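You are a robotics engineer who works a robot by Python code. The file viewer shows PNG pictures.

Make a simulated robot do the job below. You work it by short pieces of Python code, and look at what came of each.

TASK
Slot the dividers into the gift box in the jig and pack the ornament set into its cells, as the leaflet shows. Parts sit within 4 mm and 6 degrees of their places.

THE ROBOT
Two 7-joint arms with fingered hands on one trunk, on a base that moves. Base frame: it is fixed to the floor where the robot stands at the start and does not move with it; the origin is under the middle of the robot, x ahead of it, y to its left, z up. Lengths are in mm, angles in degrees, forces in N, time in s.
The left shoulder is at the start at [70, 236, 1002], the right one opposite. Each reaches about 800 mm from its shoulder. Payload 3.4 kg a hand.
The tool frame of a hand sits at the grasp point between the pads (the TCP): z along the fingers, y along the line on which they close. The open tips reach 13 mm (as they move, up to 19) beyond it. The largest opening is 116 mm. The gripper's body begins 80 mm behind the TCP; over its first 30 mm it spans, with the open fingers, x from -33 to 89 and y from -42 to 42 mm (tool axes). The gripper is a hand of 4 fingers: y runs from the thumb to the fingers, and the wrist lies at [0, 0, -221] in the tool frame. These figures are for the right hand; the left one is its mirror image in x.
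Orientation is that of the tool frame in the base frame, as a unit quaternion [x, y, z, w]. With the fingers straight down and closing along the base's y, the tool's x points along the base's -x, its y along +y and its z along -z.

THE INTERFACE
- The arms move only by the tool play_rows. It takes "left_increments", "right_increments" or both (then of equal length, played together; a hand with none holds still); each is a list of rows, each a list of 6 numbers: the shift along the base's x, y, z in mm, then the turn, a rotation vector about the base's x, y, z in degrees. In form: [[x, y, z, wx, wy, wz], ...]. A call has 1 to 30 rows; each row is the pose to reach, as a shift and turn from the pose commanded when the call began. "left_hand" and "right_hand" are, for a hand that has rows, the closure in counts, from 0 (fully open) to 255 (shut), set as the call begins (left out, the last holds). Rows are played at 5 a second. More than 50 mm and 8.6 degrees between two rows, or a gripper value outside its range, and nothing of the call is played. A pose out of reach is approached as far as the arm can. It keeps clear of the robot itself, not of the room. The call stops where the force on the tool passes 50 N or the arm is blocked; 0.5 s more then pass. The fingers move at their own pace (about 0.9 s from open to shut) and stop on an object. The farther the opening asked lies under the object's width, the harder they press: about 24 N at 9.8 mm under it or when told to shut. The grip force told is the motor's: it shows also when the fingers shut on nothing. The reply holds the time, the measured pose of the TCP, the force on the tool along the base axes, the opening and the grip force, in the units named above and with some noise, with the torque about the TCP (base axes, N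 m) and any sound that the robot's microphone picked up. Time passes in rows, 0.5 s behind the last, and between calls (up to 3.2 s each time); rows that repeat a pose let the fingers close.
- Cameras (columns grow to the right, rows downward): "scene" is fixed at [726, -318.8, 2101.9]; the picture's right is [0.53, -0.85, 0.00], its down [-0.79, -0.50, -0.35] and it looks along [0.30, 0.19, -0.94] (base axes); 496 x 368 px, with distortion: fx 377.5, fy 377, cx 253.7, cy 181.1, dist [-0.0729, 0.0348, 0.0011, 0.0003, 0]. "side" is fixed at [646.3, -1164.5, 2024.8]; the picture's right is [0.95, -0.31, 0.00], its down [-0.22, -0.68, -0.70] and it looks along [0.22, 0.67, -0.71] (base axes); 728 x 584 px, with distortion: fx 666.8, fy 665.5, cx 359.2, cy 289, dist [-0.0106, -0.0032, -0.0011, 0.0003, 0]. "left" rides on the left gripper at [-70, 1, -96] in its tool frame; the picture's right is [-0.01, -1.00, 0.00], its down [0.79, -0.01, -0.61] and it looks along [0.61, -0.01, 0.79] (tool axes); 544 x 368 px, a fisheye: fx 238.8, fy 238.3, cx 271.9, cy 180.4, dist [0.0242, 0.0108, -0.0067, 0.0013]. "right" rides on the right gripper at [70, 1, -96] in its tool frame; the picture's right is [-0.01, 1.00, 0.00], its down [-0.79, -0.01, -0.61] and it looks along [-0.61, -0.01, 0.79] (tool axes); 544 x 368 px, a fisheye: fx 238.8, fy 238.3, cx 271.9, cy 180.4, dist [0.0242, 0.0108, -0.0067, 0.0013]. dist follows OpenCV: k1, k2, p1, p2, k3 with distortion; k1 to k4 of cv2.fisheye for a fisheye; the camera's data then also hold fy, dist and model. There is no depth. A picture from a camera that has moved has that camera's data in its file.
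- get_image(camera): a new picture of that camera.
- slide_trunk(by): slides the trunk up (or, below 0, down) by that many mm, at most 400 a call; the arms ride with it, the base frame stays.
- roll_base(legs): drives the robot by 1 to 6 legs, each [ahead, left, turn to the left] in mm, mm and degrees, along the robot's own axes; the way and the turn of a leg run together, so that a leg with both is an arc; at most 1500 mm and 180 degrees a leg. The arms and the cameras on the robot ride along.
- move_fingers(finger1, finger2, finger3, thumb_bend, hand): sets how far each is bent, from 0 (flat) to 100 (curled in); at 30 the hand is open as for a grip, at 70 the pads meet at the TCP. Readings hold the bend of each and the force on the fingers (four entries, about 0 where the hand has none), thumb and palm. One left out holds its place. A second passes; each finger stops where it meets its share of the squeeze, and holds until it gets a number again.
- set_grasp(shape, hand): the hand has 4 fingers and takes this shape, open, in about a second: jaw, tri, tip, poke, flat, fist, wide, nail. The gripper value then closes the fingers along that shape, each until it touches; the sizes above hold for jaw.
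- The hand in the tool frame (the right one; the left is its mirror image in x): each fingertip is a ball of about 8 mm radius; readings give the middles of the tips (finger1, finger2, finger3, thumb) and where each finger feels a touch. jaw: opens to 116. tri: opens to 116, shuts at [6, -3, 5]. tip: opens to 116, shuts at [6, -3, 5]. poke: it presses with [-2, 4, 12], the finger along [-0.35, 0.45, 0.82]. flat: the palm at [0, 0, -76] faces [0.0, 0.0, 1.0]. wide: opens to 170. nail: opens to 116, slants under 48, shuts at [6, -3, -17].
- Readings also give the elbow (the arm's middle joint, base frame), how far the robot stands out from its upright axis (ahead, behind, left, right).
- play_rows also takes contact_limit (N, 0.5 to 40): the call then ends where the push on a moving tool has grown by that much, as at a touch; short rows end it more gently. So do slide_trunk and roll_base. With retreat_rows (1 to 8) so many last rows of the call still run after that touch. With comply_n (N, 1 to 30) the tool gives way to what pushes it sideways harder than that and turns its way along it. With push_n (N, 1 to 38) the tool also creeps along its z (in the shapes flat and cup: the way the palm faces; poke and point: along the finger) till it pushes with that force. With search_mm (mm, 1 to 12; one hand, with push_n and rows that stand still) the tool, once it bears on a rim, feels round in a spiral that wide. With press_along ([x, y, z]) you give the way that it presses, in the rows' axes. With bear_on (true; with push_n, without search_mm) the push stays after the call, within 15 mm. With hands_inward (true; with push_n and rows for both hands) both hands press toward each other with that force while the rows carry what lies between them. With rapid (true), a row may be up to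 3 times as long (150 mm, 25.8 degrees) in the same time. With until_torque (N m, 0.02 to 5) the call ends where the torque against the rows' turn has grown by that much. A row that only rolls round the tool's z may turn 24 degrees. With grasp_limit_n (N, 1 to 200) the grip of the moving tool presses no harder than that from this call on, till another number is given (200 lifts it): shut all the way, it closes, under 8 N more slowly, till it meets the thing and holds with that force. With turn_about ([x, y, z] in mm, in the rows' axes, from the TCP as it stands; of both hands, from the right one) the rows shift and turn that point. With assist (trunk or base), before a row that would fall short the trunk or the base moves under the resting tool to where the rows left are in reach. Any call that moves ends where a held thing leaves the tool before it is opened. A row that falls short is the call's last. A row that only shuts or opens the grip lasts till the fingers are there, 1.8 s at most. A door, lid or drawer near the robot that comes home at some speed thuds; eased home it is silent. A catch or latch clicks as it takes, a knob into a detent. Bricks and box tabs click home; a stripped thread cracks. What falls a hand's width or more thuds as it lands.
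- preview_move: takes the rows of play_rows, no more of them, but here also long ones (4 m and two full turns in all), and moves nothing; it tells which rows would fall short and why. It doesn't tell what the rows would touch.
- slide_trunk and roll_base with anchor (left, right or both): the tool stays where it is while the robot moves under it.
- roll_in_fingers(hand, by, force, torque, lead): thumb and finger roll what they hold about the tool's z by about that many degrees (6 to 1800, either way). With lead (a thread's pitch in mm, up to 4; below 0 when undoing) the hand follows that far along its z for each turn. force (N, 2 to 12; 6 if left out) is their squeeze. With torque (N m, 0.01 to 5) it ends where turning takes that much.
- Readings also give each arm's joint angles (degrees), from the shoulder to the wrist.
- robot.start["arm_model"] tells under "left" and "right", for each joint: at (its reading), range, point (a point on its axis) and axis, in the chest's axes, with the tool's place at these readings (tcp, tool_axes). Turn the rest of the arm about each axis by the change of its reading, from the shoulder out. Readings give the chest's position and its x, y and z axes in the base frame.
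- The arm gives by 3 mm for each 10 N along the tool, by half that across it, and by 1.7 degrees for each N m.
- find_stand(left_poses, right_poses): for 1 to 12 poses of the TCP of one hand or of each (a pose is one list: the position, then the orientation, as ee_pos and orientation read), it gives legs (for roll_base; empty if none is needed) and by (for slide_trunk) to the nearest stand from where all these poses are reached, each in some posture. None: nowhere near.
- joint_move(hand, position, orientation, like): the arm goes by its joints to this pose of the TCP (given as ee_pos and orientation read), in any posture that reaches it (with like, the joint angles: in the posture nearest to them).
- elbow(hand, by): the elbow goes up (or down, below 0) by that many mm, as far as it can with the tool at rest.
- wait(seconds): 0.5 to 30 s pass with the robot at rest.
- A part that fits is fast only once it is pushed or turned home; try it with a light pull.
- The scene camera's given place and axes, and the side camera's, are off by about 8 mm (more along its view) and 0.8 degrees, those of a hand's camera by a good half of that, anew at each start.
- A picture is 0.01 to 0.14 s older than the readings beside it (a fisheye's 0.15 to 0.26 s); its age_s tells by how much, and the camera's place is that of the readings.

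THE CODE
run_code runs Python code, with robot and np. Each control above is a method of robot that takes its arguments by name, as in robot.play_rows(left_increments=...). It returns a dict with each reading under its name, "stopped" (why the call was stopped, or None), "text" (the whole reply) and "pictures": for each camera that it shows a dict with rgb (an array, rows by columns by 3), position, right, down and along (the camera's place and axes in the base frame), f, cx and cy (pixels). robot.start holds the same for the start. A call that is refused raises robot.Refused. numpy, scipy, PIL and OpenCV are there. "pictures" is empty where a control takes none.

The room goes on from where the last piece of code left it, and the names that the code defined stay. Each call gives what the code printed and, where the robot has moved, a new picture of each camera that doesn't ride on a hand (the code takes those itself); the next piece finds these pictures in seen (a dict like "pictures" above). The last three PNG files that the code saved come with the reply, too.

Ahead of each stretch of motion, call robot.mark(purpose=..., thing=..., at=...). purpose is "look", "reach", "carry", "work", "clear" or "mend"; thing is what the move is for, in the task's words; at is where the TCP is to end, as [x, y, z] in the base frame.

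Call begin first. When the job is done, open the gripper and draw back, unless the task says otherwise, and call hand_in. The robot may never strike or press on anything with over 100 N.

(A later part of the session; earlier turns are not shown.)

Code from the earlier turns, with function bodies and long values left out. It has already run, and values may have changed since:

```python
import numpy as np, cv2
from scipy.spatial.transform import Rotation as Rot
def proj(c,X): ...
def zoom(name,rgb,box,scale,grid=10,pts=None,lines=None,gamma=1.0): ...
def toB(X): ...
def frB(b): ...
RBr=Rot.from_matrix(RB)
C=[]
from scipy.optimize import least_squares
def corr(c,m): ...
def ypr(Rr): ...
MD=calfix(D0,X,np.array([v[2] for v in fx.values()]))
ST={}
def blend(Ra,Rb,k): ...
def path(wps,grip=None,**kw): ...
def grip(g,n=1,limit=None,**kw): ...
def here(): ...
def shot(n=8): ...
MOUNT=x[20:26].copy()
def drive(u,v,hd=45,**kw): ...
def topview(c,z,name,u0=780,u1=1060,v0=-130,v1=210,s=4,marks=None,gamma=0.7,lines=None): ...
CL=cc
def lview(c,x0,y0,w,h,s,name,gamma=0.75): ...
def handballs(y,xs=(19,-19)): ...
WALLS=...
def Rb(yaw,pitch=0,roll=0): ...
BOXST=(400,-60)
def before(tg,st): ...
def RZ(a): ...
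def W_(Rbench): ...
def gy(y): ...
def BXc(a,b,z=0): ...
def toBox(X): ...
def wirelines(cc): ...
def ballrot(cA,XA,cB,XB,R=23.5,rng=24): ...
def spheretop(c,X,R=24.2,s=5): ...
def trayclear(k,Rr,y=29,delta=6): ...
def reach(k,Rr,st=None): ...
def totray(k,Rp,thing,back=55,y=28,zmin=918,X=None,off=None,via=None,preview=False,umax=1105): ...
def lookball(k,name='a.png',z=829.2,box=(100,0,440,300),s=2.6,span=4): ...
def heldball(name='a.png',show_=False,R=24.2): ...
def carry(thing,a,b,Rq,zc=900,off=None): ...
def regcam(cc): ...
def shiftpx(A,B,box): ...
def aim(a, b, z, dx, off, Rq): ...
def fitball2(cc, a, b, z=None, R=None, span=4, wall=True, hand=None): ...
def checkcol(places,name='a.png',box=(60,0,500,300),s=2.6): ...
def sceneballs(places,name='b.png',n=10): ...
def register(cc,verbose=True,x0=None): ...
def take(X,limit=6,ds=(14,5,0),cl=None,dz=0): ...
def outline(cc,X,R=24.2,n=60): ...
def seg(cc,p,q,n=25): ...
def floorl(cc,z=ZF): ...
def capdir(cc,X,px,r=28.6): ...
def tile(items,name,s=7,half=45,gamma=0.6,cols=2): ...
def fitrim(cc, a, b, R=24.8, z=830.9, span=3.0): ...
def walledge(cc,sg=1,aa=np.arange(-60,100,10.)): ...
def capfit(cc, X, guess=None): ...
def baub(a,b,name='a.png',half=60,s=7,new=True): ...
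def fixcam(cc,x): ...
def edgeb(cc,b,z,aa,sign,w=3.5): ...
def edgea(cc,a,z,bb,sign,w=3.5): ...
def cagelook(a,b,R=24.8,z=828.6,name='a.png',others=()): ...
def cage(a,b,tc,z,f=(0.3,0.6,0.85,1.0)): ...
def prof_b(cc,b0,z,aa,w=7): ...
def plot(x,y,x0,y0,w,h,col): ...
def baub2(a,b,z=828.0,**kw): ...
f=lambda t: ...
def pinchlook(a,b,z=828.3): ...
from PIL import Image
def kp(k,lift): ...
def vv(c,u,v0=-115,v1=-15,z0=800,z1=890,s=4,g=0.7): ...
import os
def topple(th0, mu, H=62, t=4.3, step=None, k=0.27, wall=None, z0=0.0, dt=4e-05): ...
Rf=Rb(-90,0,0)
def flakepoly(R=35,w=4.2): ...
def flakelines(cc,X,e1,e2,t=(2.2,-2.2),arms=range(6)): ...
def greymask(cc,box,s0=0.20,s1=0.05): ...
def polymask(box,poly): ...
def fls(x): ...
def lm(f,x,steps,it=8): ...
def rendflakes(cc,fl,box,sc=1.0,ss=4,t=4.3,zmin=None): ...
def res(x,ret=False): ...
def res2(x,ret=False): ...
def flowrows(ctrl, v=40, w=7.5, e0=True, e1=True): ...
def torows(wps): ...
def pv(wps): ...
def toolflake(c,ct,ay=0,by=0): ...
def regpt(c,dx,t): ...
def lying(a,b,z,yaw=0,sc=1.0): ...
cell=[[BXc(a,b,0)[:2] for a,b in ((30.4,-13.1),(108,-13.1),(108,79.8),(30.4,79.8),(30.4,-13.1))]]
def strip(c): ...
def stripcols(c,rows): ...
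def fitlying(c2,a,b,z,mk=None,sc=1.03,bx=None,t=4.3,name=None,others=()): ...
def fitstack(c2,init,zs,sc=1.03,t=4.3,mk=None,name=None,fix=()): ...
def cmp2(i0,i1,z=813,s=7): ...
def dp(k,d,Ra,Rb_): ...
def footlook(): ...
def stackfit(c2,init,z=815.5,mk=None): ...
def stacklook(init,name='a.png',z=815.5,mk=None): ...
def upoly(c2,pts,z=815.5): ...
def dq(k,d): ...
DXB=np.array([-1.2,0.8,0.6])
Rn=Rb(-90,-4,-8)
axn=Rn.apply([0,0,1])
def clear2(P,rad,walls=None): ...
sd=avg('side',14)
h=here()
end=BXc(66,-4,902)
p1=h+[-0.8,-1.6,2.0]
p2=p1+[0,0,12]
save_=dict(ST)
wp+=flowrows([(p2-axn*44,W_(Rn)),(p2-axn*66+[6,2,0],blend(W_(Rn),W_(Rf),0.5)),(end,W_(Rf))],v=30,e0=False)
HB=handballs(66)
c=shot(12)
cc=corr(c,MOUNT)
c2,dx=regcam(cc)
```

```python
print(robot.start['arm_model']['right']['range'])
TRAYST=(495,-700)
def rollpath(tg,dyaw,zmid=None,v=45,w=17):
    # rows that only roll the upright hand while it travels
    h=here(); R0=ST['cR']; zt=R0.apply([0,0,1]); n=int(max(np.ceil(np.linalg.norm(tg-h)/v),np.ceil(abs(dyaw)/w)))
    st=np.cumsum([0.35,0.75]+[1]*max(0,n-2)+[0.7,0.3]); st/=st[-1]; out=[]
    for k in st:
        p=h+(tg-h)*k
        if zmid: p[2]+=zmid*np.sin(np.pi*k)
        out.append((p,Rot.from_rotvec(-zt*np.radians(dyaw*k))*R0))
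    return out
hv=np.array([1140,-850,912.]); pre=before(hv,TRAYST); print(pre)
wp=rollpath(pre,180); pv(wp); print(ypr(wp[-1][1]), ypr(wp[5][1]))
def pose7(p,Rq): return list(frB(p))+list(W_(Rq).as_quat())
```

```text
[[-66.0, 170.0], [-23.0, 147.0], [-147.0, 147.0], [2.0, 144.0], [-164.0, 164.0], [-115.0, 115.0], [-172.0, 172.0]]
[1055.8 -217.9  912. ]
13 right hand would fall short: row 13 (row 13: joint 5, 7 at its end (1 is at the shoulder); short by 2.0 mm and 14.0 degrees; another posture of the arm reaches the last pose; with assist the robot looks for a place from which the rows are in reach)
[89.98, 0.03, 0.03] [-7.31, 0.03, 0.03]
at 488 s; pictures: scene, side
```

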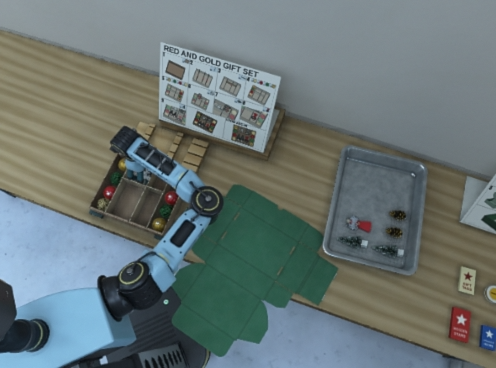

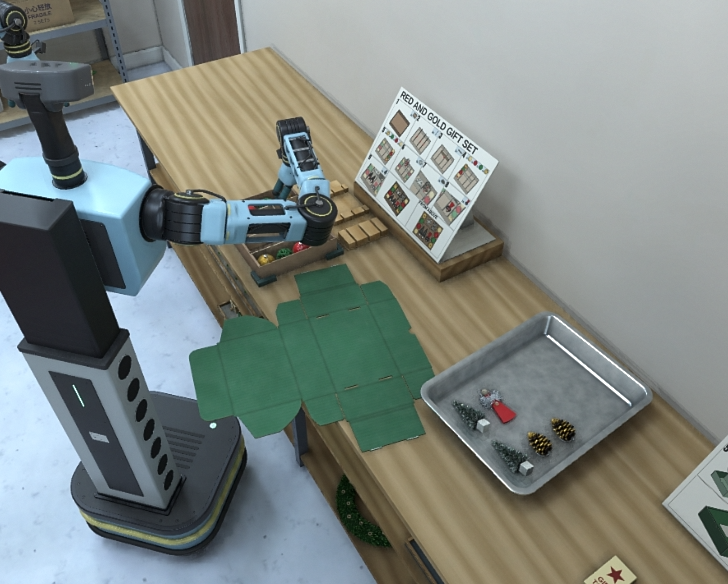

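```python
TRAYST=(492,-690)
hv=np.array([1128,-848,908.]); pre=before(hv,TRAYST); h=here()
robot.mark(purpose='reach',thing='pine cone',at=frB([1150,-850,834]).tolist())
wp=flowrows([((h+pre)/2+[0,0,8],W_(Rf)),(pre,W_(Rf))],v=46); pv(wp)
r=path(wp,grip=gy(34),quiet=True)
r=drive(*TRAYST)
```

```text
8 every row is in reach
t 494.4 stop None | est [1134.3 -821.8  910.8] [-87.98, 0.14, 0.01] meas [1134.3 -821.8  910.8] F [ 0.2  0.5 -0.8] M [0.0, 0.01, -0.01] gap 51.6 grip 0.1 ff [0.1, 0.0, 0.0, 0.1, 0.1, 0.0]
   tips [[19.6, 33.8, 5.0], [-19.3, 32.9, 4.8], [-19.0, -33.5, 4.3], [19.1, -33.8, 5.0]] q [48.1, 104.6, -58.7, 98.7, 98.2, -78.8, 40.6] chest 1144.8 base [ 492.9 -691. ] 46.7
at 494 s; pictures: scene, side
```

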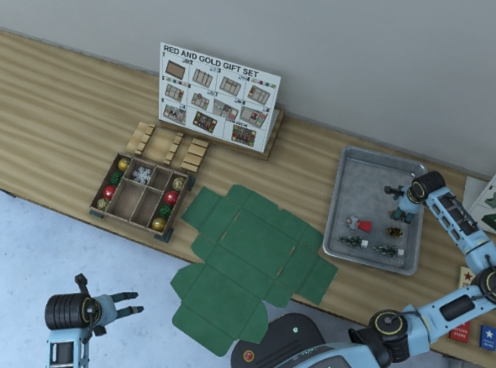

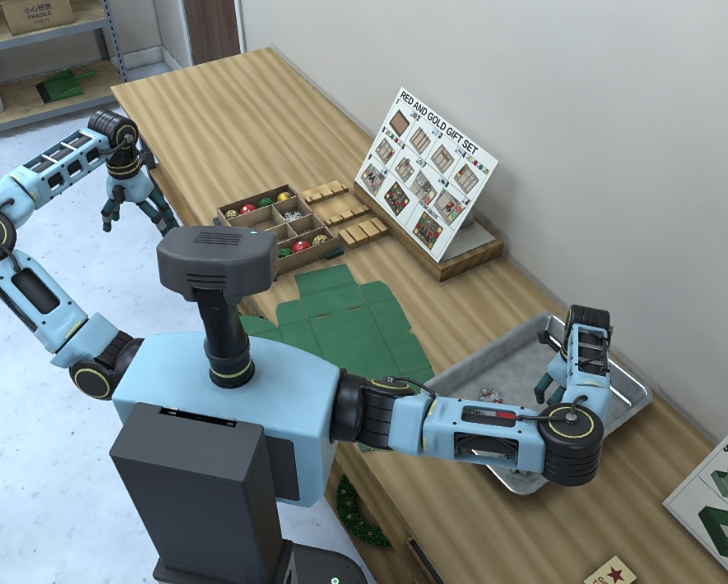

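```python
c=shot(10); cc=corr(c,MOUNT); print(toB(cc['position']))
Image.fromarray(cc['rgb']).resize((1360,920),Image.LANCZOS).point(lambda v:255*(v/255)**0.8).save('a.png')
topview(cc,823,'b.png',u0=1050,u1=1185,v0=-910,v1=-800,s=8,gamma=0.7)
```

```text
shot 158
[1135.5 -747.7 1005.9]
at 494 s; pictures: a.png, b.png
```

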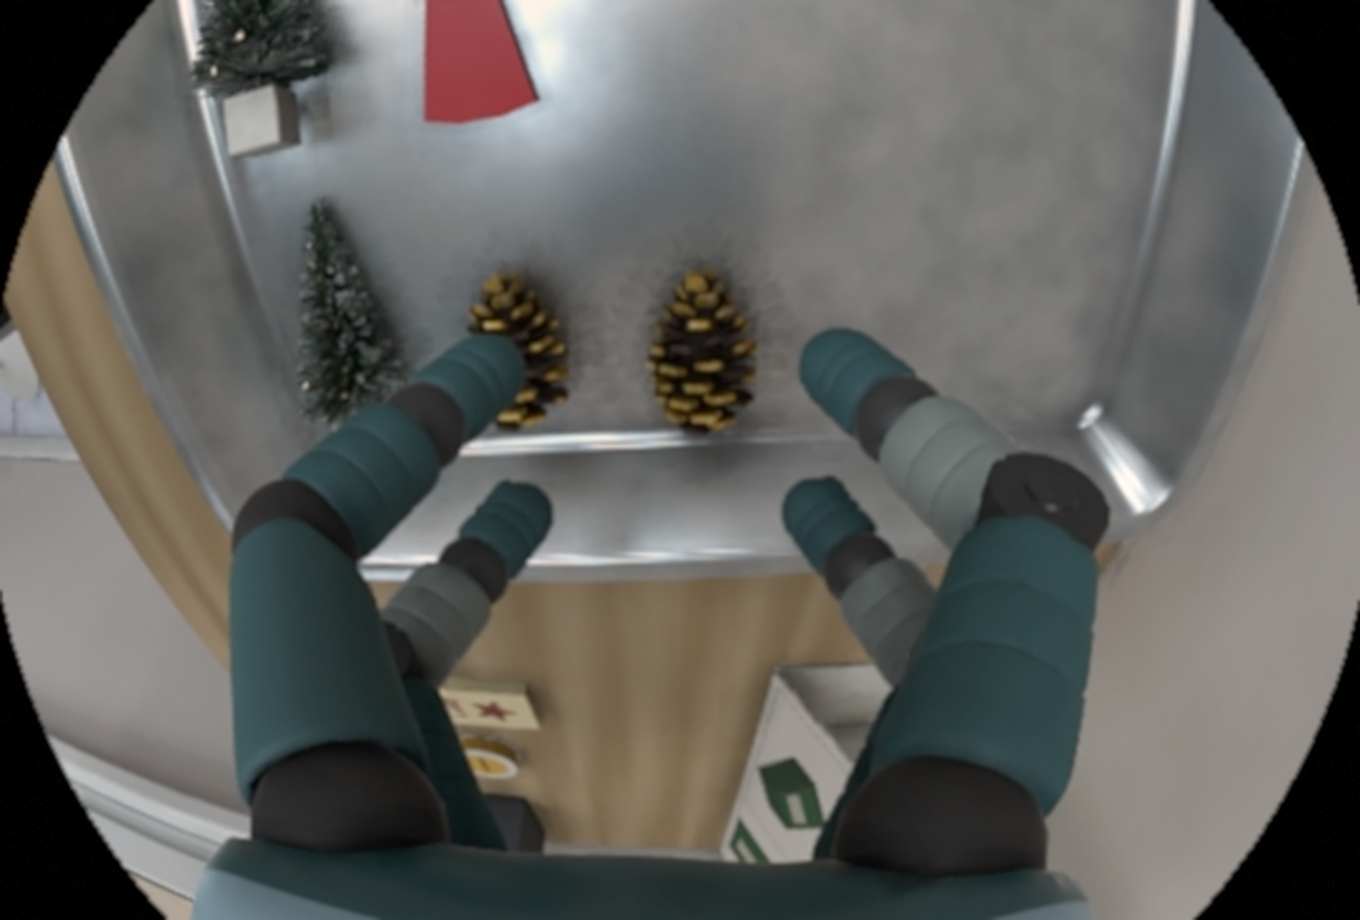

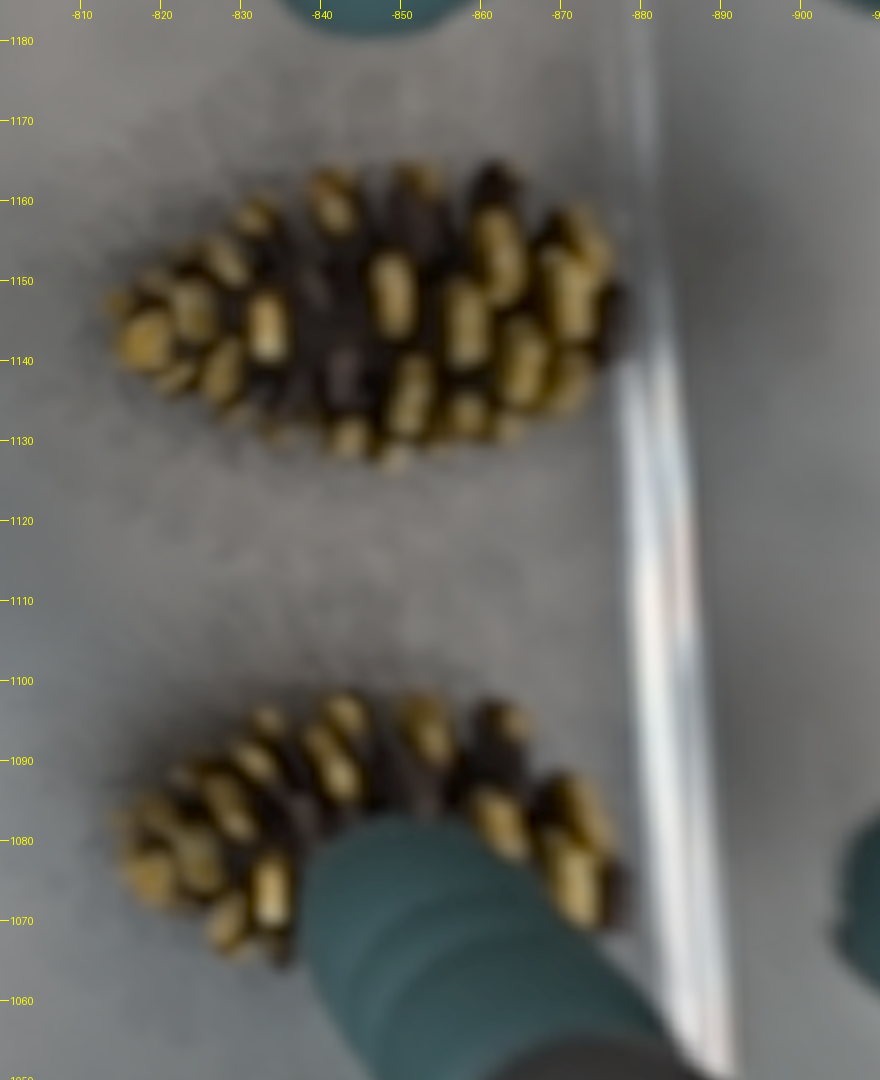

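```python
CS=np.array([0,3,8,15,24,32,42,50,56,58.]); CR=np.array([5,11,15,17.8,18.5,17.5,13.5,8.5,4.5,0.5])
def conepts(X,yaw,tilt,cs=None,cr=None,n=24):
    # X: axis point at the widest part; yaw: way of the tip from +v, anticlockwise; tilt: tip up
    cs=CS if cs is None else cs; cr=CR if cr is None else cr
    ax=RZ(yaw).apply([0,np.cos(np.radians(tilt)),np.sin(np.radians(tilt))]); e1=RZ(yaw).apply([1,0,0]); e2=np.cross(e1,ax); t=np.linspace(0,2*np.pi,n,endpoint=False)
    return np.vstack([X+ax*(s-24)+r*(np.cos(t)[:,None]*e1+np.sin(t)[:,None]*e2) for s,r in zip(cs,cr)])
def hullline(cc,P):
    uv=proj(cc,frB(P)); hh=cv2.convexHull(uv.astype(np.float32))[:,0]; return np.vstack([hh,hh[:1]])
VV=[cc,corr(C[73],MOUNT),corr(C[81],MOUNT),corr(sd,MD)]
X0=np.array([1146,-852.,823.5])
def conemask(c_,X,half):
    u0,v0=np.round(proj(c_,frB([X]))[0]).astype(int); g=c_['rgb'].astype(float)
    sat=(g[...,0]-g[...,2])/(g[...,0]+g[...,2]+10); br=g.mean(2); bg=np.median(br[v0-half:v0+half,u0-half:u0+half])
    m=((sat>0.2)|(br<0.42*bg)).astype(np.uint8); m[:v0-half]=0; m[v0+half:]=0; m[:,:u0-half]=0; m[:,u0+half:]=0
    m=cv2.morphologyEx(m,cv2.MORPH_CLOSE,np.ones((3,3))); n,lab=cv2.connectedComponents(m); yy,xx=np.nonzero(lab==lab[v0,u0])
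    return cv2.convexHull(np.c_[xx,yy].astype(np.float32))[:,0]
HS=[conemask(c_,X0,hf) for c_,hf in zip(VV,(44,38,28,17))]
an=np.linspace(0,2*np.pi,36,endpoint=False); DD=np.c_[np.cos(an),np.sin(an)]
def rs(x):
    out=[]
    for j,(c_,H_) in enumerate(zip(VV,HS)):
        P=conepts(x[:3],x[3],x[4],24+(CS-24)*x[5],CR*x[6]); sh=np.zeros(2) if j==0 else x[5+2*j:7+2*j]
        out+=[((proj(c_,frB(P))+sh)@DD.T).max(0)-(H_@DD.T).max(0)-0.3,sh*(0.6 if j<3 else 0.2)]
    return np.concatenate(out+[[(x[2]-805-18.5*x[6])*1.0]])
s=least_squares(rs,np.r_[X0,2,0,1,1,np.zeros(6)],loss='soft_l1',diff_step=None,x_scale=[1,1,1,1,1,.02,.02]+[1]*6); x=s.x; print(np.round(x,2).tolist(),s.fun.std())
ims=[]
for j,(c_,H_) in enumerate(zip(VV,HS)):
    u0,v0=np.round(proj(c_,frB([x[:3]]))[0]).astype(int); hf=(44,38,28,19)[j]; sh=np.zeros(2) if j==0 else x[5+2*j:7+2*j]
    zoom('_t.png',c_['rgb'],(u0-hf,v0-hf,u0+hf,v0+hf),230/hf,grid=10,gamma=0.7,lines=[hullline(c_,conepts(x[:3],x[3],x[4],24+(CS-24)*x[5],CR*x[6]))+sh],pts=H_); ims.append(np.array(Image.open('_t.png').resize((460,460))))
os.remove('_t.png'); Image.fromarray(np.hstack(ims)).save('a.png')
```

```text
[1145.98, -847.37, 825.03, 2.3, -6.48, 1.0, 1.0, 0.67, 1.4, 0.77, 0.3, 3.04, 3.57] 0.540070657462299
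at 494 s; pictures: a.png
```

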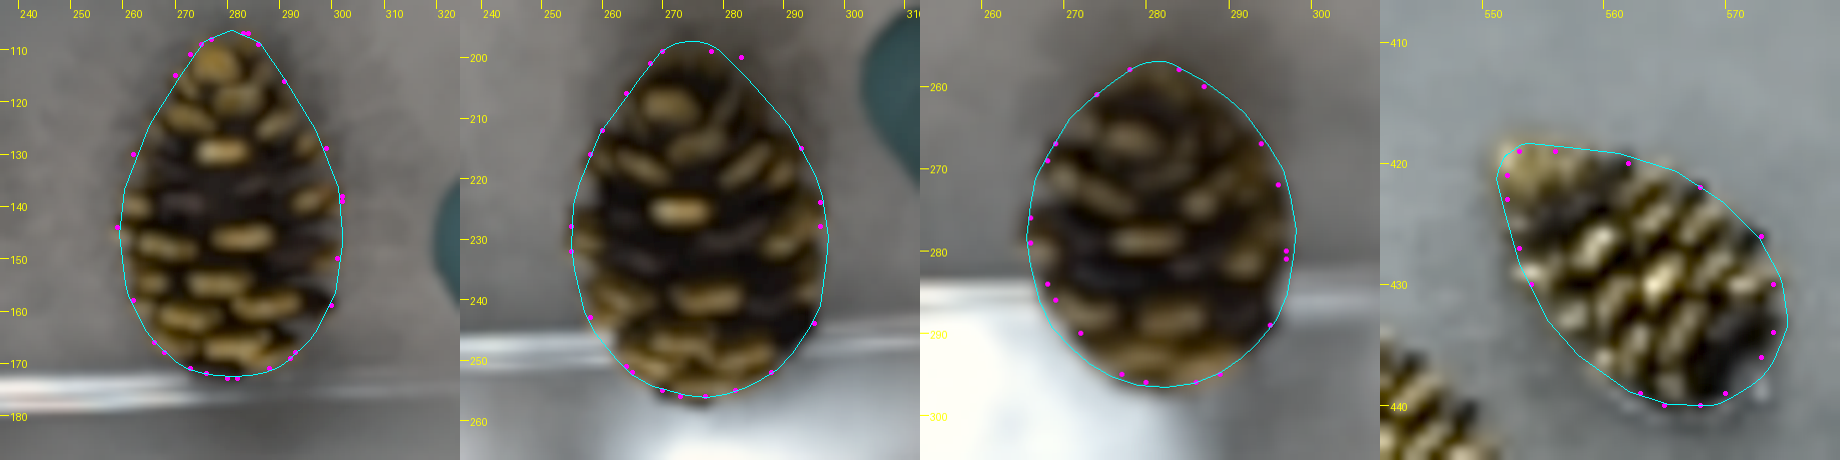

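```python
def onaxis(yaw,tilt,phi):
    ax=RZ(yaw).apply([0,np.cos(np.radians(tilt)),np.sin(np.radians(tilt))]); e1=RZ(yaw).apply([1,0,0]); e2=np.cross(e1,ax)
    z=-e2*np.cos(np.radians(phi))-e1*np.sin(np.radians(phi)); return Rot.from_matrix(np.c_[ax,np.cross(z,ax),z])
Rp=onaxis(2.3,-5,23); print(ypr(W_(Rp)))
offc=np.array([-2.5,0,11.5]); Xc=np.array([1146,-847.4,824.3]); tg=Xc-Rp.apply(offc); axp=Rp.apply([0,0,1])
wp=flowrows([(tg-axp*62,W_(Rp)),(tg-axp*34,W_(Rp)),(tg,W_(Rp))],v=26); pv(wp)
HB=handballs(32); print([np.round(p-tg).tolist() for p,_ in wp]); Pb=tg+Rp.apply(HB[:,:3]); print('lowest',(Pb[:,2]-HB[:,3]).min(),'to cone 2',min(np.linalg.norm(Pb-q,axis=1).min() for q in conepts(np.array([1081,-849,824.3]),2.3,-5))-11)
r=path(wp,grip=gy(32))
```

```text
[-87.51, -22.78, -5.97]
7 every row is in reach
[[-12.0, 20.0, 74.0], [-2.0, 16.0, 69.0], [10.0, 11.0, 61.0], [19.0, 5.0, 48.0], [10.0, 2.0, 24.0], [3.0, 1.0, 7.0], [0.0, 0.0, 0.0]]
lowest 808.1364176624584 to cone 2 15.170815917928838
t 496.3 stop None | est [1150.7 -844.6  834.4] [-87.59, -22.93, -5.81] meas [1150.8 -844.8  834.4] F [-0.   1.6 -0.2] M [-0.03, -0.0, -0.02] gap 47.8 grip 0.0 ff [0.0, 0.0, 0.0, 0.0, 0.0, 0.1]
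   tips [[19.4, 31.1, 4.3], [-19.0, 32.1, 4.8], [-18.7, -32.2, 3.8], [19.3, -31.8, 4.9]] q [45.1, 75.8, -51.8, 57.6, 89.4, -102.8, 24.1] chest 1144.6 base [ 492.8 -691. ] 46.7
at 496 s; pictures: scene, side
```

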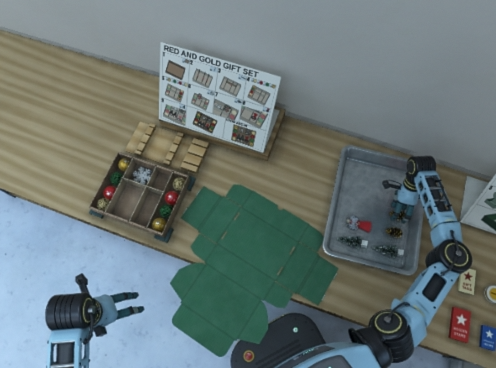

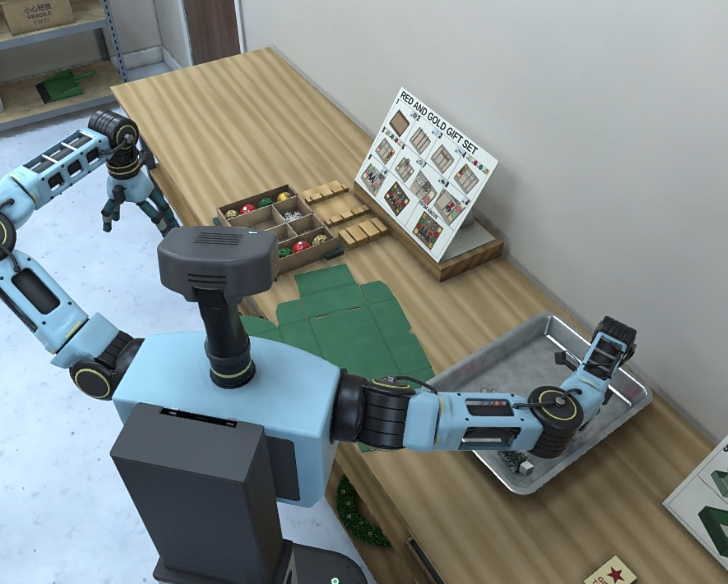

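```python
def conefit(cc,X,yaw,tilt,poly,zfix=None,dark=0.42,show_=True,name='a.png',half=75):
    g=cc['rgb'].astype(float); P=conepts(X,yaw,tilt); u0,v0=np.round(proj(cc,frB([X]))[0]).astype(int)
    zoom(name,cc['rgb'],(u0-half,v0-half,u0+half,v0+half),7,grid=10,gamma=0.65,lines=[hullline(cc,P)])
c=shot(8); cc=corr(c,MOUNT); conefit(cc,Xc,2.3,-6,None); print(c['R'].inv().apply(frB(Xc)-c['p']))
```

```text
shot 159
[-1.8 -0.3 11.4]
at 496 s; pictures: a.png
```

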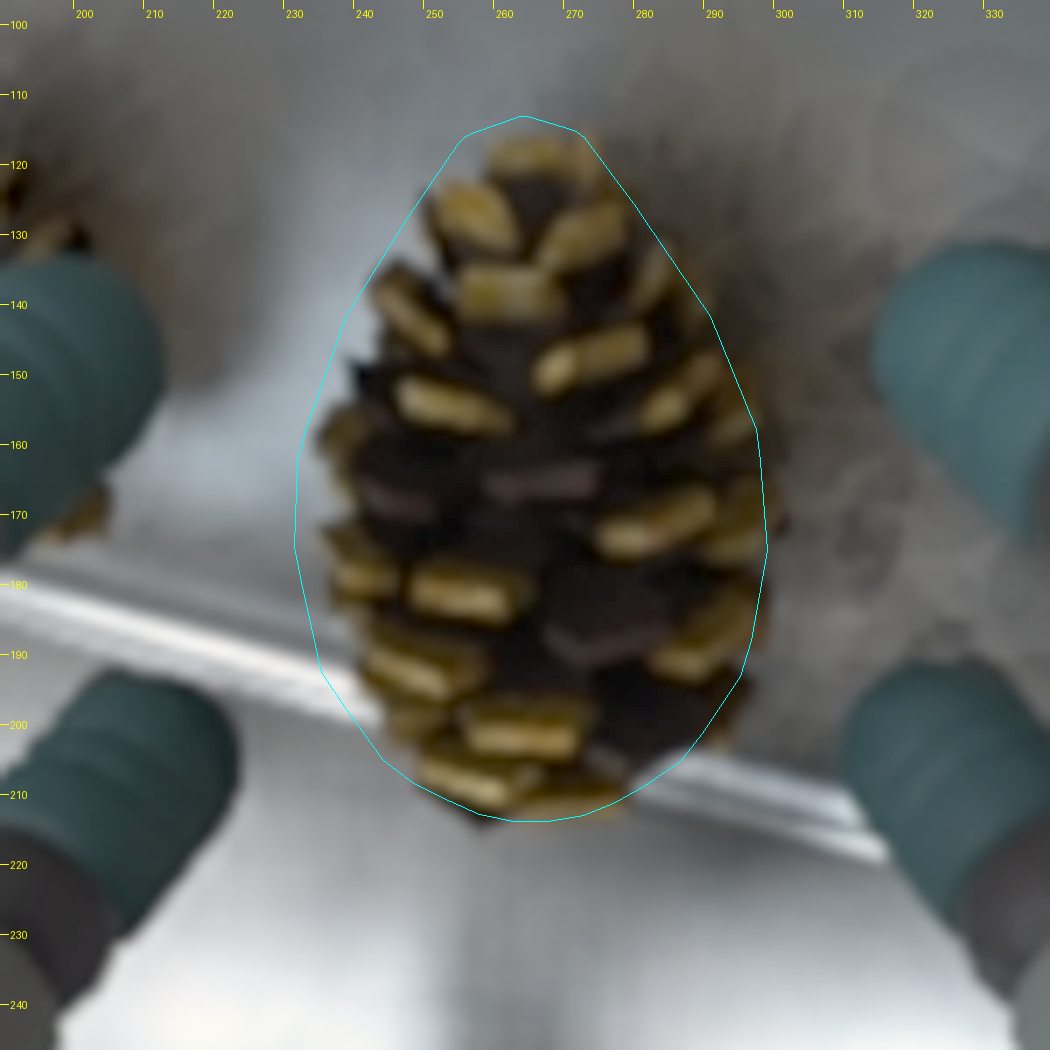

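```python
h=here(); d=Rp.apply([-1.0,0.8,1.6])
r=path([(h+d,W_(Rp))],quiet=True); r=grip(255,2,limit=7); print(r.get('right_touch'))
```

```text
t 499.1 stop None | est [1150.6 -846.1  832. ] [-87.63, -22.86, -5.8] meas [1150.6 -846.3  831.8] F [-0.   0.3  0.7] M [-0.03, -0.01, 0.01] gap 16.3 grip 4.9 ff [3.5, 4.7, 3.9, 0.0, 4.6, 0.1]
   tips [[19.2, 13.7, 3.9], [-19.3, 16.6, 5.7], [-19.3, -19.0, 4.4], [19.6, -14.4, 4.6]] q [44.8, 75.8, -51.8, 57.3, 89.5, -102.5, 23.8] chest 1144.6 base [ 492.8 -691. ] 46.7
[[16.3, 9.2, 6.1], [-16.0, 12.4, 6.7], [-16.3, -14.1, 7.1], [16.1, -9.3, 5.6]]
at 499 s; pictures: scene, side
```

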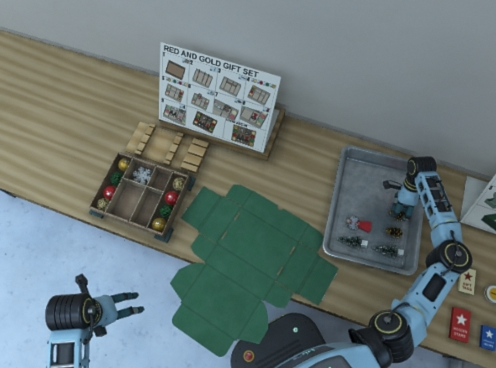

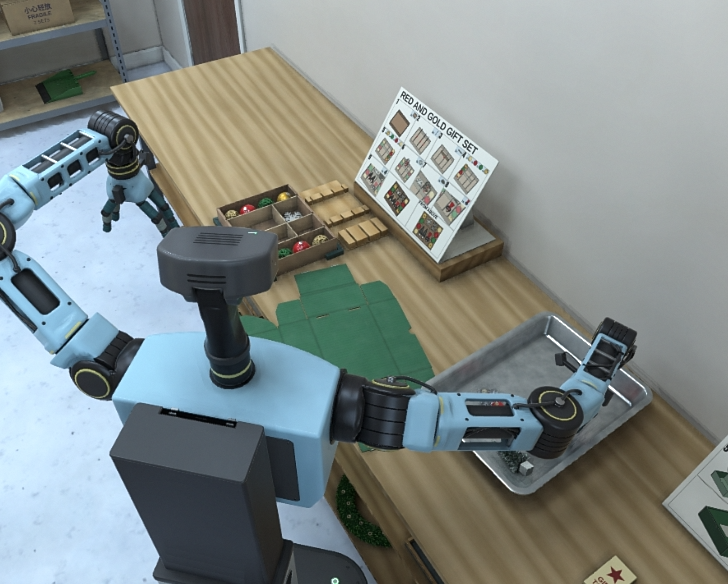

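```python
c=shot(8); cc=corr(c,MOUNT); conefit(cc,Xc,2.3,-6,None); print(c['R'].inv().apply(frB(Xc)-c['p']))
```

```text
shot 160
[-0.4 -1.2  8.9]
at 499 s; pictures: a.png
```

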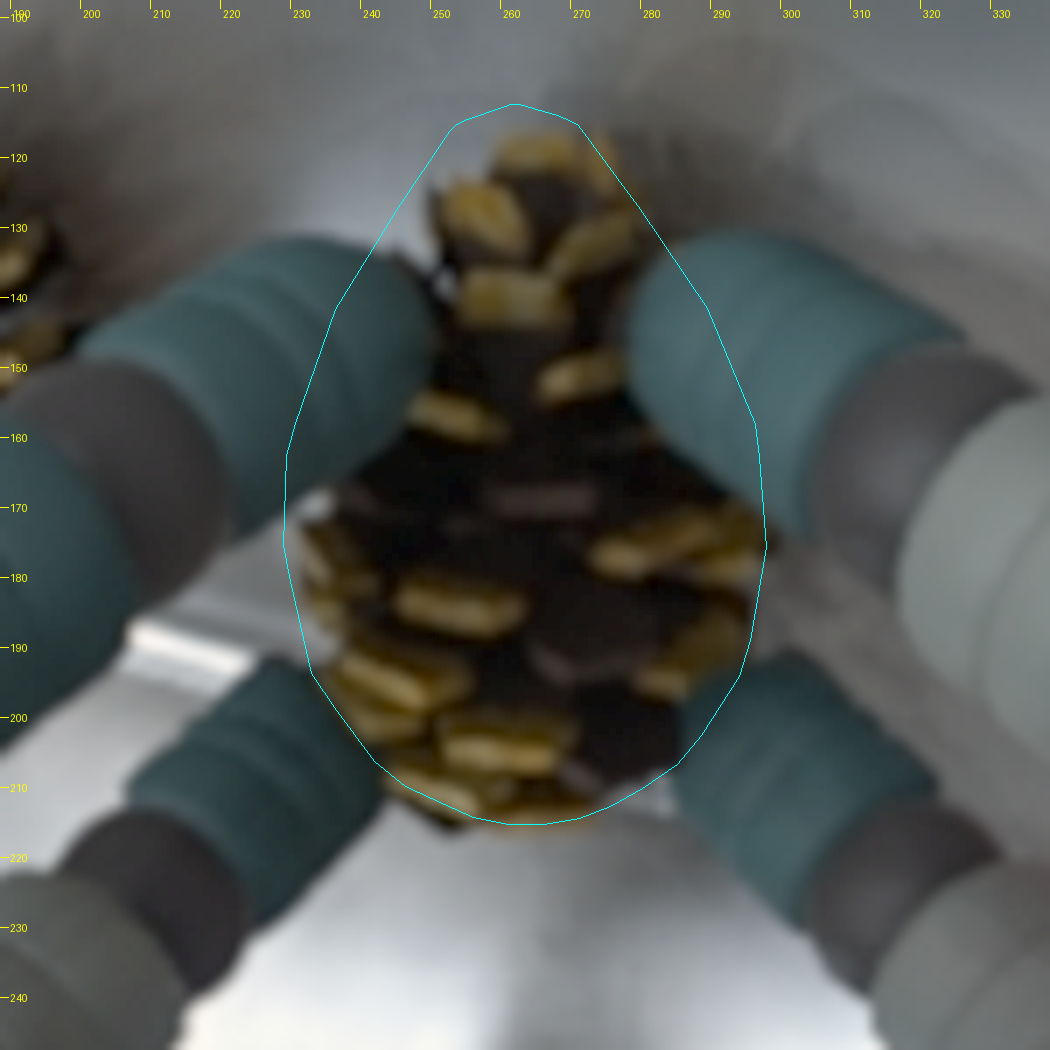

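```python
Xt=np.array([-1.5,-1.0,10.0]); Rq=onaxis(180,-5,23); print(ypr(W_(Rq)))
fin=BXc(88.3,-43,850)-Rq.apply(Xt)
robot.mark(purpose='carry',thing='pine cone',at=frB(fin).tolist())
h=here(); Rv=Rb(-87.6,0,0)
wp=flowrows([(h+[2,0,22],None),(h+[0,6,56],blend(W_(Rp),W_(Rv),0.7)),(h+[-8,30,80],W_(Rv))],v=26,e1=False)
r=path(wp); print(r.get('right_touch'))
assert r['stopped'] is None and min(r['right_finger forces'][:3])>1.5
hv=BXc(80,-47,912); pre=before(hv,BOXST)
wp=rollpath(pre,177.6+0.7); pv(wp)
r=path(wp); print(r.get('right_touch'))
```

```text
[90.0, 23.0, 5.0]
t 500.7 stop None | est [1141.  -814.7  912.4] [-87.62, 0.18, -0.15] meas [1140.2 -814.1  912.5] F [ 0.4 -1.1 -0.4] M [0.02, 0.04, -0.02] gap 15.4 grip 7.6 ff [4.9, 6.4, 5.8, 0.1, 5.5, 0.0]
   tips [[19.2, 13.7, 3.9], [-19.5, 17.5, 4.8], [-18.7, -17.4, 3.7], [19.6, -14.4, 4.6]] q [41.1, 102.9, -51.5, 96.8, 98.3, -79.3, 40.8] chest 1144.6 base [ 492.8 -691. ] 46.7
[[15.4, 8.7, 5.6], [-15.9, 11.5, 5.7], [-16.7, -12.8, 6.1], [16.1, -8.6, 6.1]]
13 every row is in reach
Traceback (most recent call last):
  File "code403", line 10, in <module>
    r=path(wp); print(r.get('right_touch'))
  File "code34", line 36, in path
    return play(rows,grip,**kw)
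  File "code34", line 25, in play
    r=robot.play_rows(**a,**kw)
Refused: row 2 steps farther than a row can; nothing moved
at 501 s; pictures: scene, side
```

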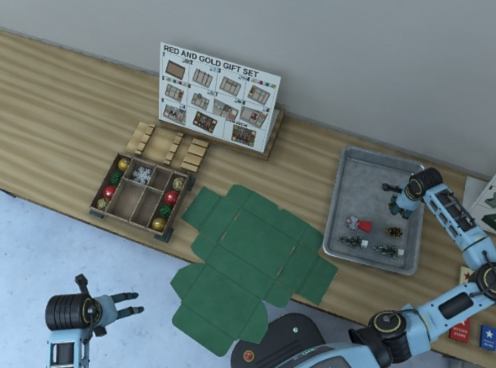

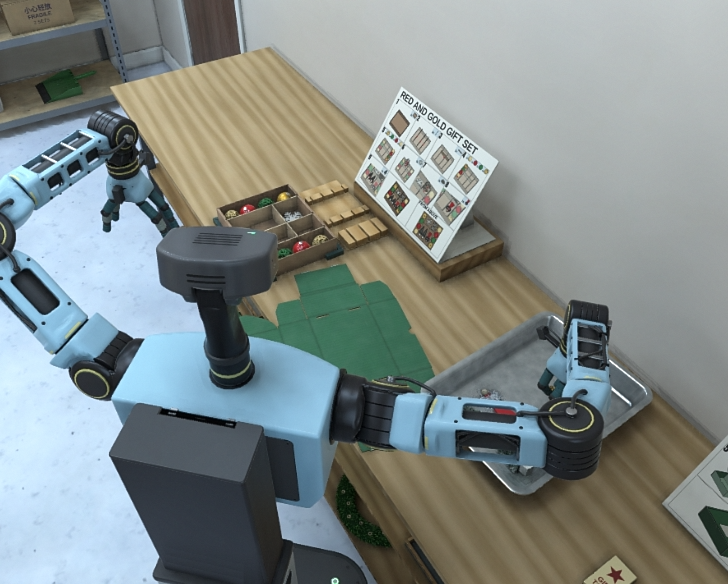

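```python
print(here())
print(ST)
```

```text
[1141.9 -815.4  912.3]
{'cp': array([1298.8, -530.8,  912.3]), 'cR': Rotation.from_matrix(array([[-0.3,  1. ,  0. ],
                            [ 1. ,  0.3, -0. ],
                            [-0. ,  0. , -1. ]])), 'n': 5, 'p': array([1297.8, -530.4,  912.4]), 'R': Rotation.from_matrix(array([[-0.3,  1. ,  0. ],
                            [ 1. ,  0.3, -0. ],
                            [-0. ,  0. , -1. ]])), 'm': array([1296.9, -530. ,  912.5])}
at 501 s; pictures: none, as the robot has not moved
```

```python
pre=before(BXc(80,-47,912),BOXST); print(pre, here(), ypr(ST['cR']))
w=rollpath(pre,178.3,w=8.2); pv(w)
lview(CL,290,88,108,84,13,'a.png')
c=shot(); Image.fromarray(c['rgb']).resize((1088,736)).save('b.png')
```

```text
[1089.4 -637.5  912. ] [1141.9 -815.4  912.3] [-87.61, 0.08, -0.06]
24 every row is in reach
shot 161
at 501 s; pictures: scene, side, a.png, b.png
```

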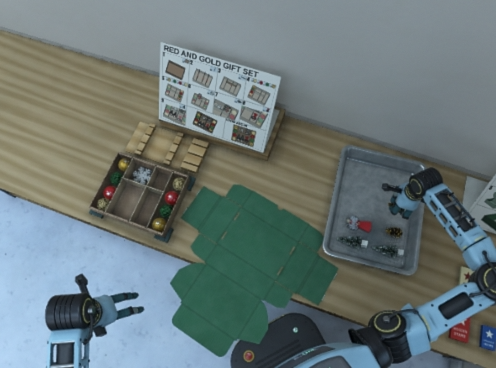

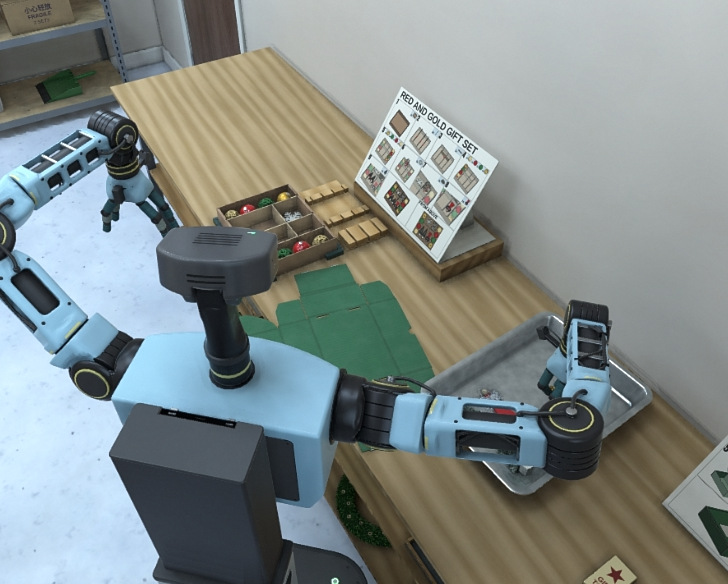

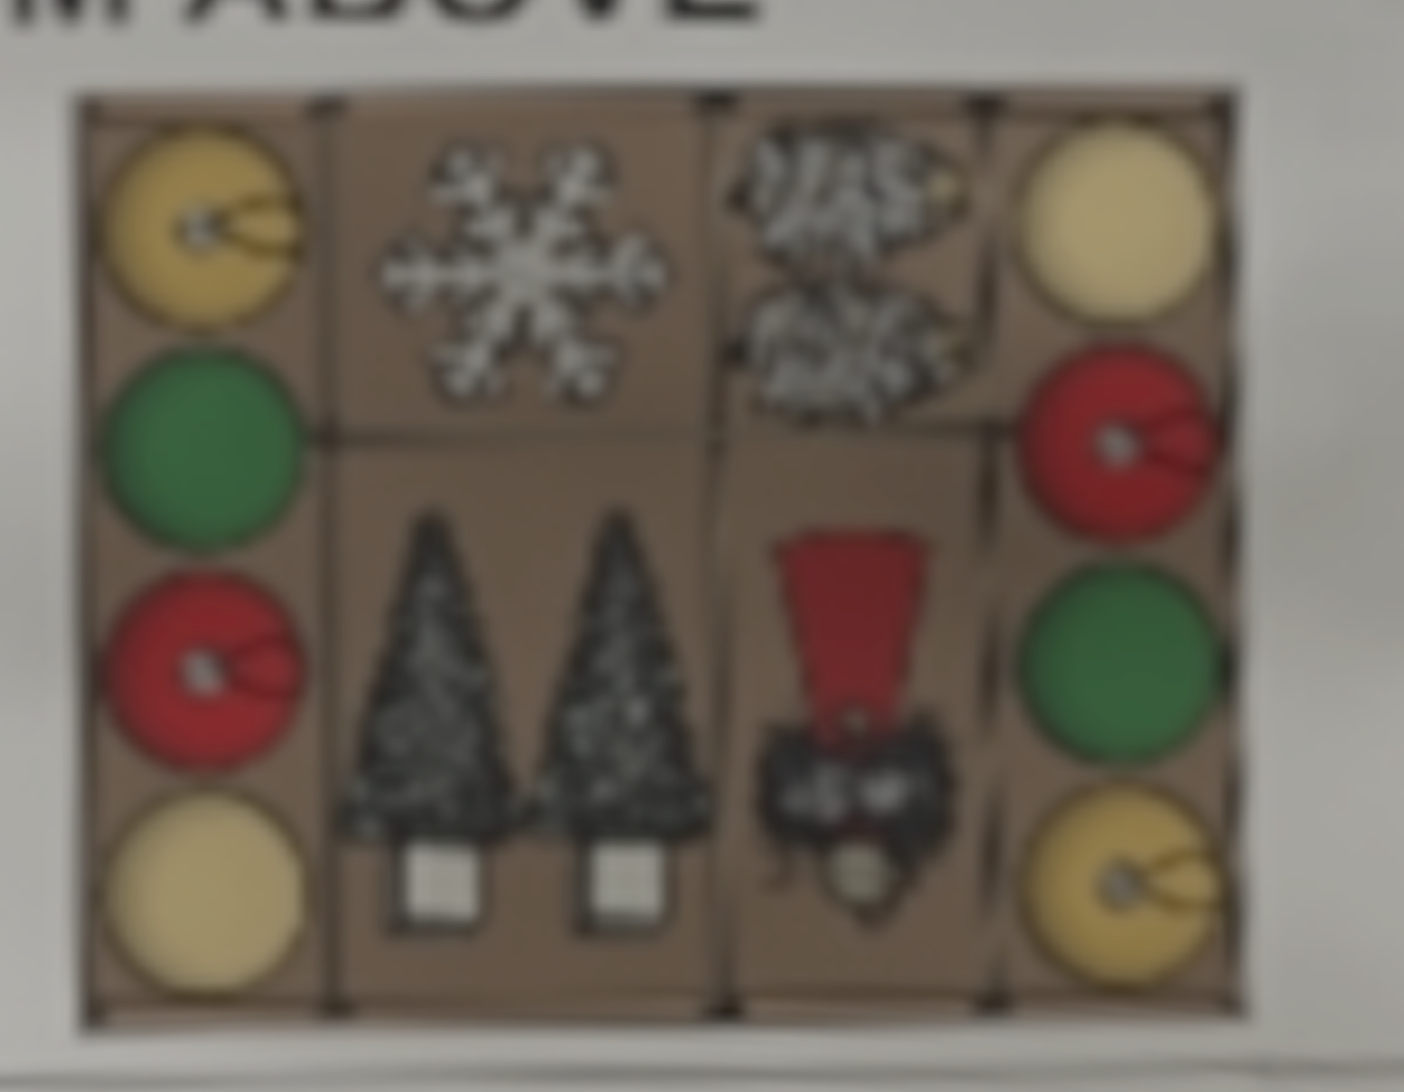

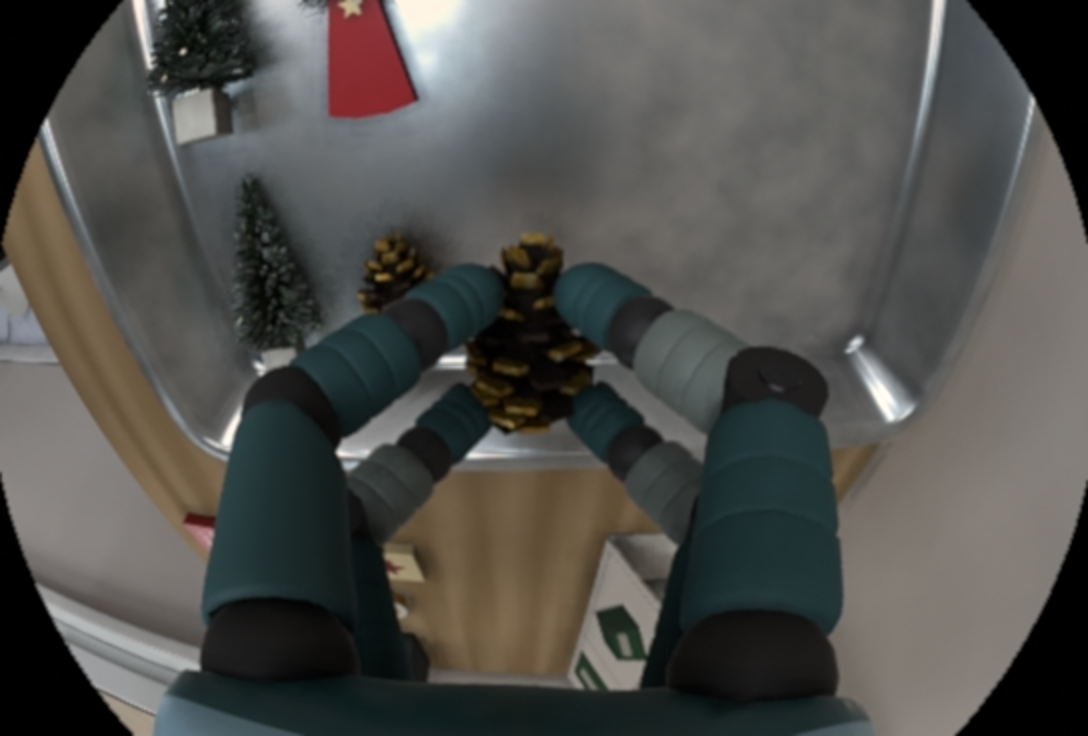

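```python
robot.mark(purpose='carry',thing='pine cone',at=frB(BXc(88.7,-43,860)).tolist())
r=path(w)
if not r['stopped'] and np.linalg.norm(toB(ST['m'])-pre)<6:
    r=drive(*BOXST)
```

```text
t 505.9 stop None | est [1088.9 -638.2  912.2] [90.66, 0.1, 0.04] meas [1088.8 -638.5  912.4] F [ 0.1 -0.4 -0.8] M [0.01, -0.01, -0.02] gap 14.7 grip 6.7 ff [4.8, 6.7, 5.9, 0.0, 5.7, 0.0]
   tips [[18.3, 12.6, 3.6], [-18.3, 16.2, 4.8], [-18.9, -18.7, 4.6], [18.7, -12.8, 4.8]] q [52.4, 73.8, -48.0, 102.1, 81.4, -97.2, -110.2] chest 1143.5 base [ 492.8 -691. ] 46.7
t 509.3 stop None | est [988.6 -14.3 912.9] [90.24, 0.17, 0.08] meas [988.6 -14.3 912.9] F [ 0.3 -0.5 -0.4] M [0.01, -0.01, -0.02] gap 15.2 grip 6.9 ff [4.5, 6.9, 6.0, 0.0, 6.0, 0.0]
   tips [[18.3, 12.6, 3.6], [-18.3, 16.2, 4.8], [-19.1, -18.2, 4.5], [17.8, -13.3, 3.6]] q [52.3, 74.1, -47.9, 102.4, 81.5, -97.0, -110.0] chest 1143.4 base [390.4 -66.5] 46.2
at 509 s; pictures: scene, side
```

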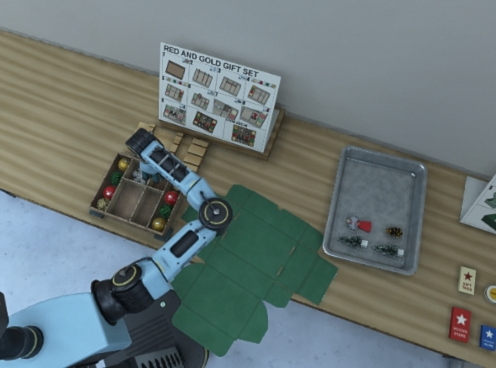

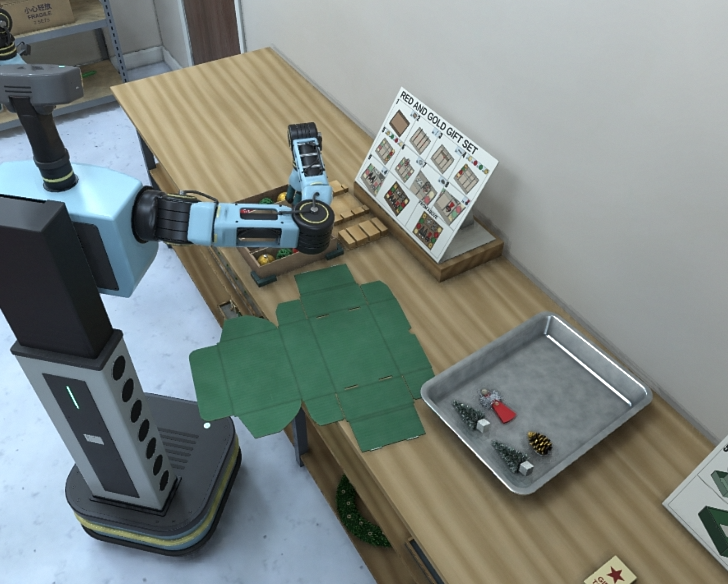

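```python
c=shot(); cc=corr(c,MOUNT); c2,dx=regcam(cc); print(dx)
Image.fromarray(c['rgb']).resize((1088,736)).point(lambda v:255*(v/255)**0.75).save('b.png')
print(regpt(c,dx,[0,0,0]), regpt(c,dx,Xt))
print(WALLS); print(CS,CR)
zoom('a.png',c['rgb'],(0,0,544,368),2,grid=50,gamma=0.7,lines=wirelines(c2))
```

```text
shot 162
   register: da,db,dyaw,dz [-4.18, -0.05, -0.03, 2.72] {'a-108': (59, -0.0), 'a29': (10, 0.1), 'a108': (45, -0.1), 'b-14': (3, 0.1)}
[-4.2 -0.  -0.   2.7]
[ 76.3 -54.8 910.2] [ 77.3 -53.2 900.2]
[(108, 115, -143, 143, 856), (-115, -108, -143, 143, 856), (-115, 115, 141.5, 143.5, 856), (-115, 115, -143.5, -141.5, 856), (-110, 110, 79.8, 82.6, 853.5), (-110, 110, -15.9, -13.1, 853.5), (-110, 110, -82.6, -79.8, 853.5), (27.6, 30.4, -85.5, 85.5, 853.5), (-200, 200, -200, 200, 806.3)]
[ 0.  3.  8. 15. 24. 32. 42. 50. 56. 58.] [ 5.  11.  15.  17.8 18.5 17.5 13.5  8.5  4.5  0.5]
at 509 s; pictures: b.png, a.png
```

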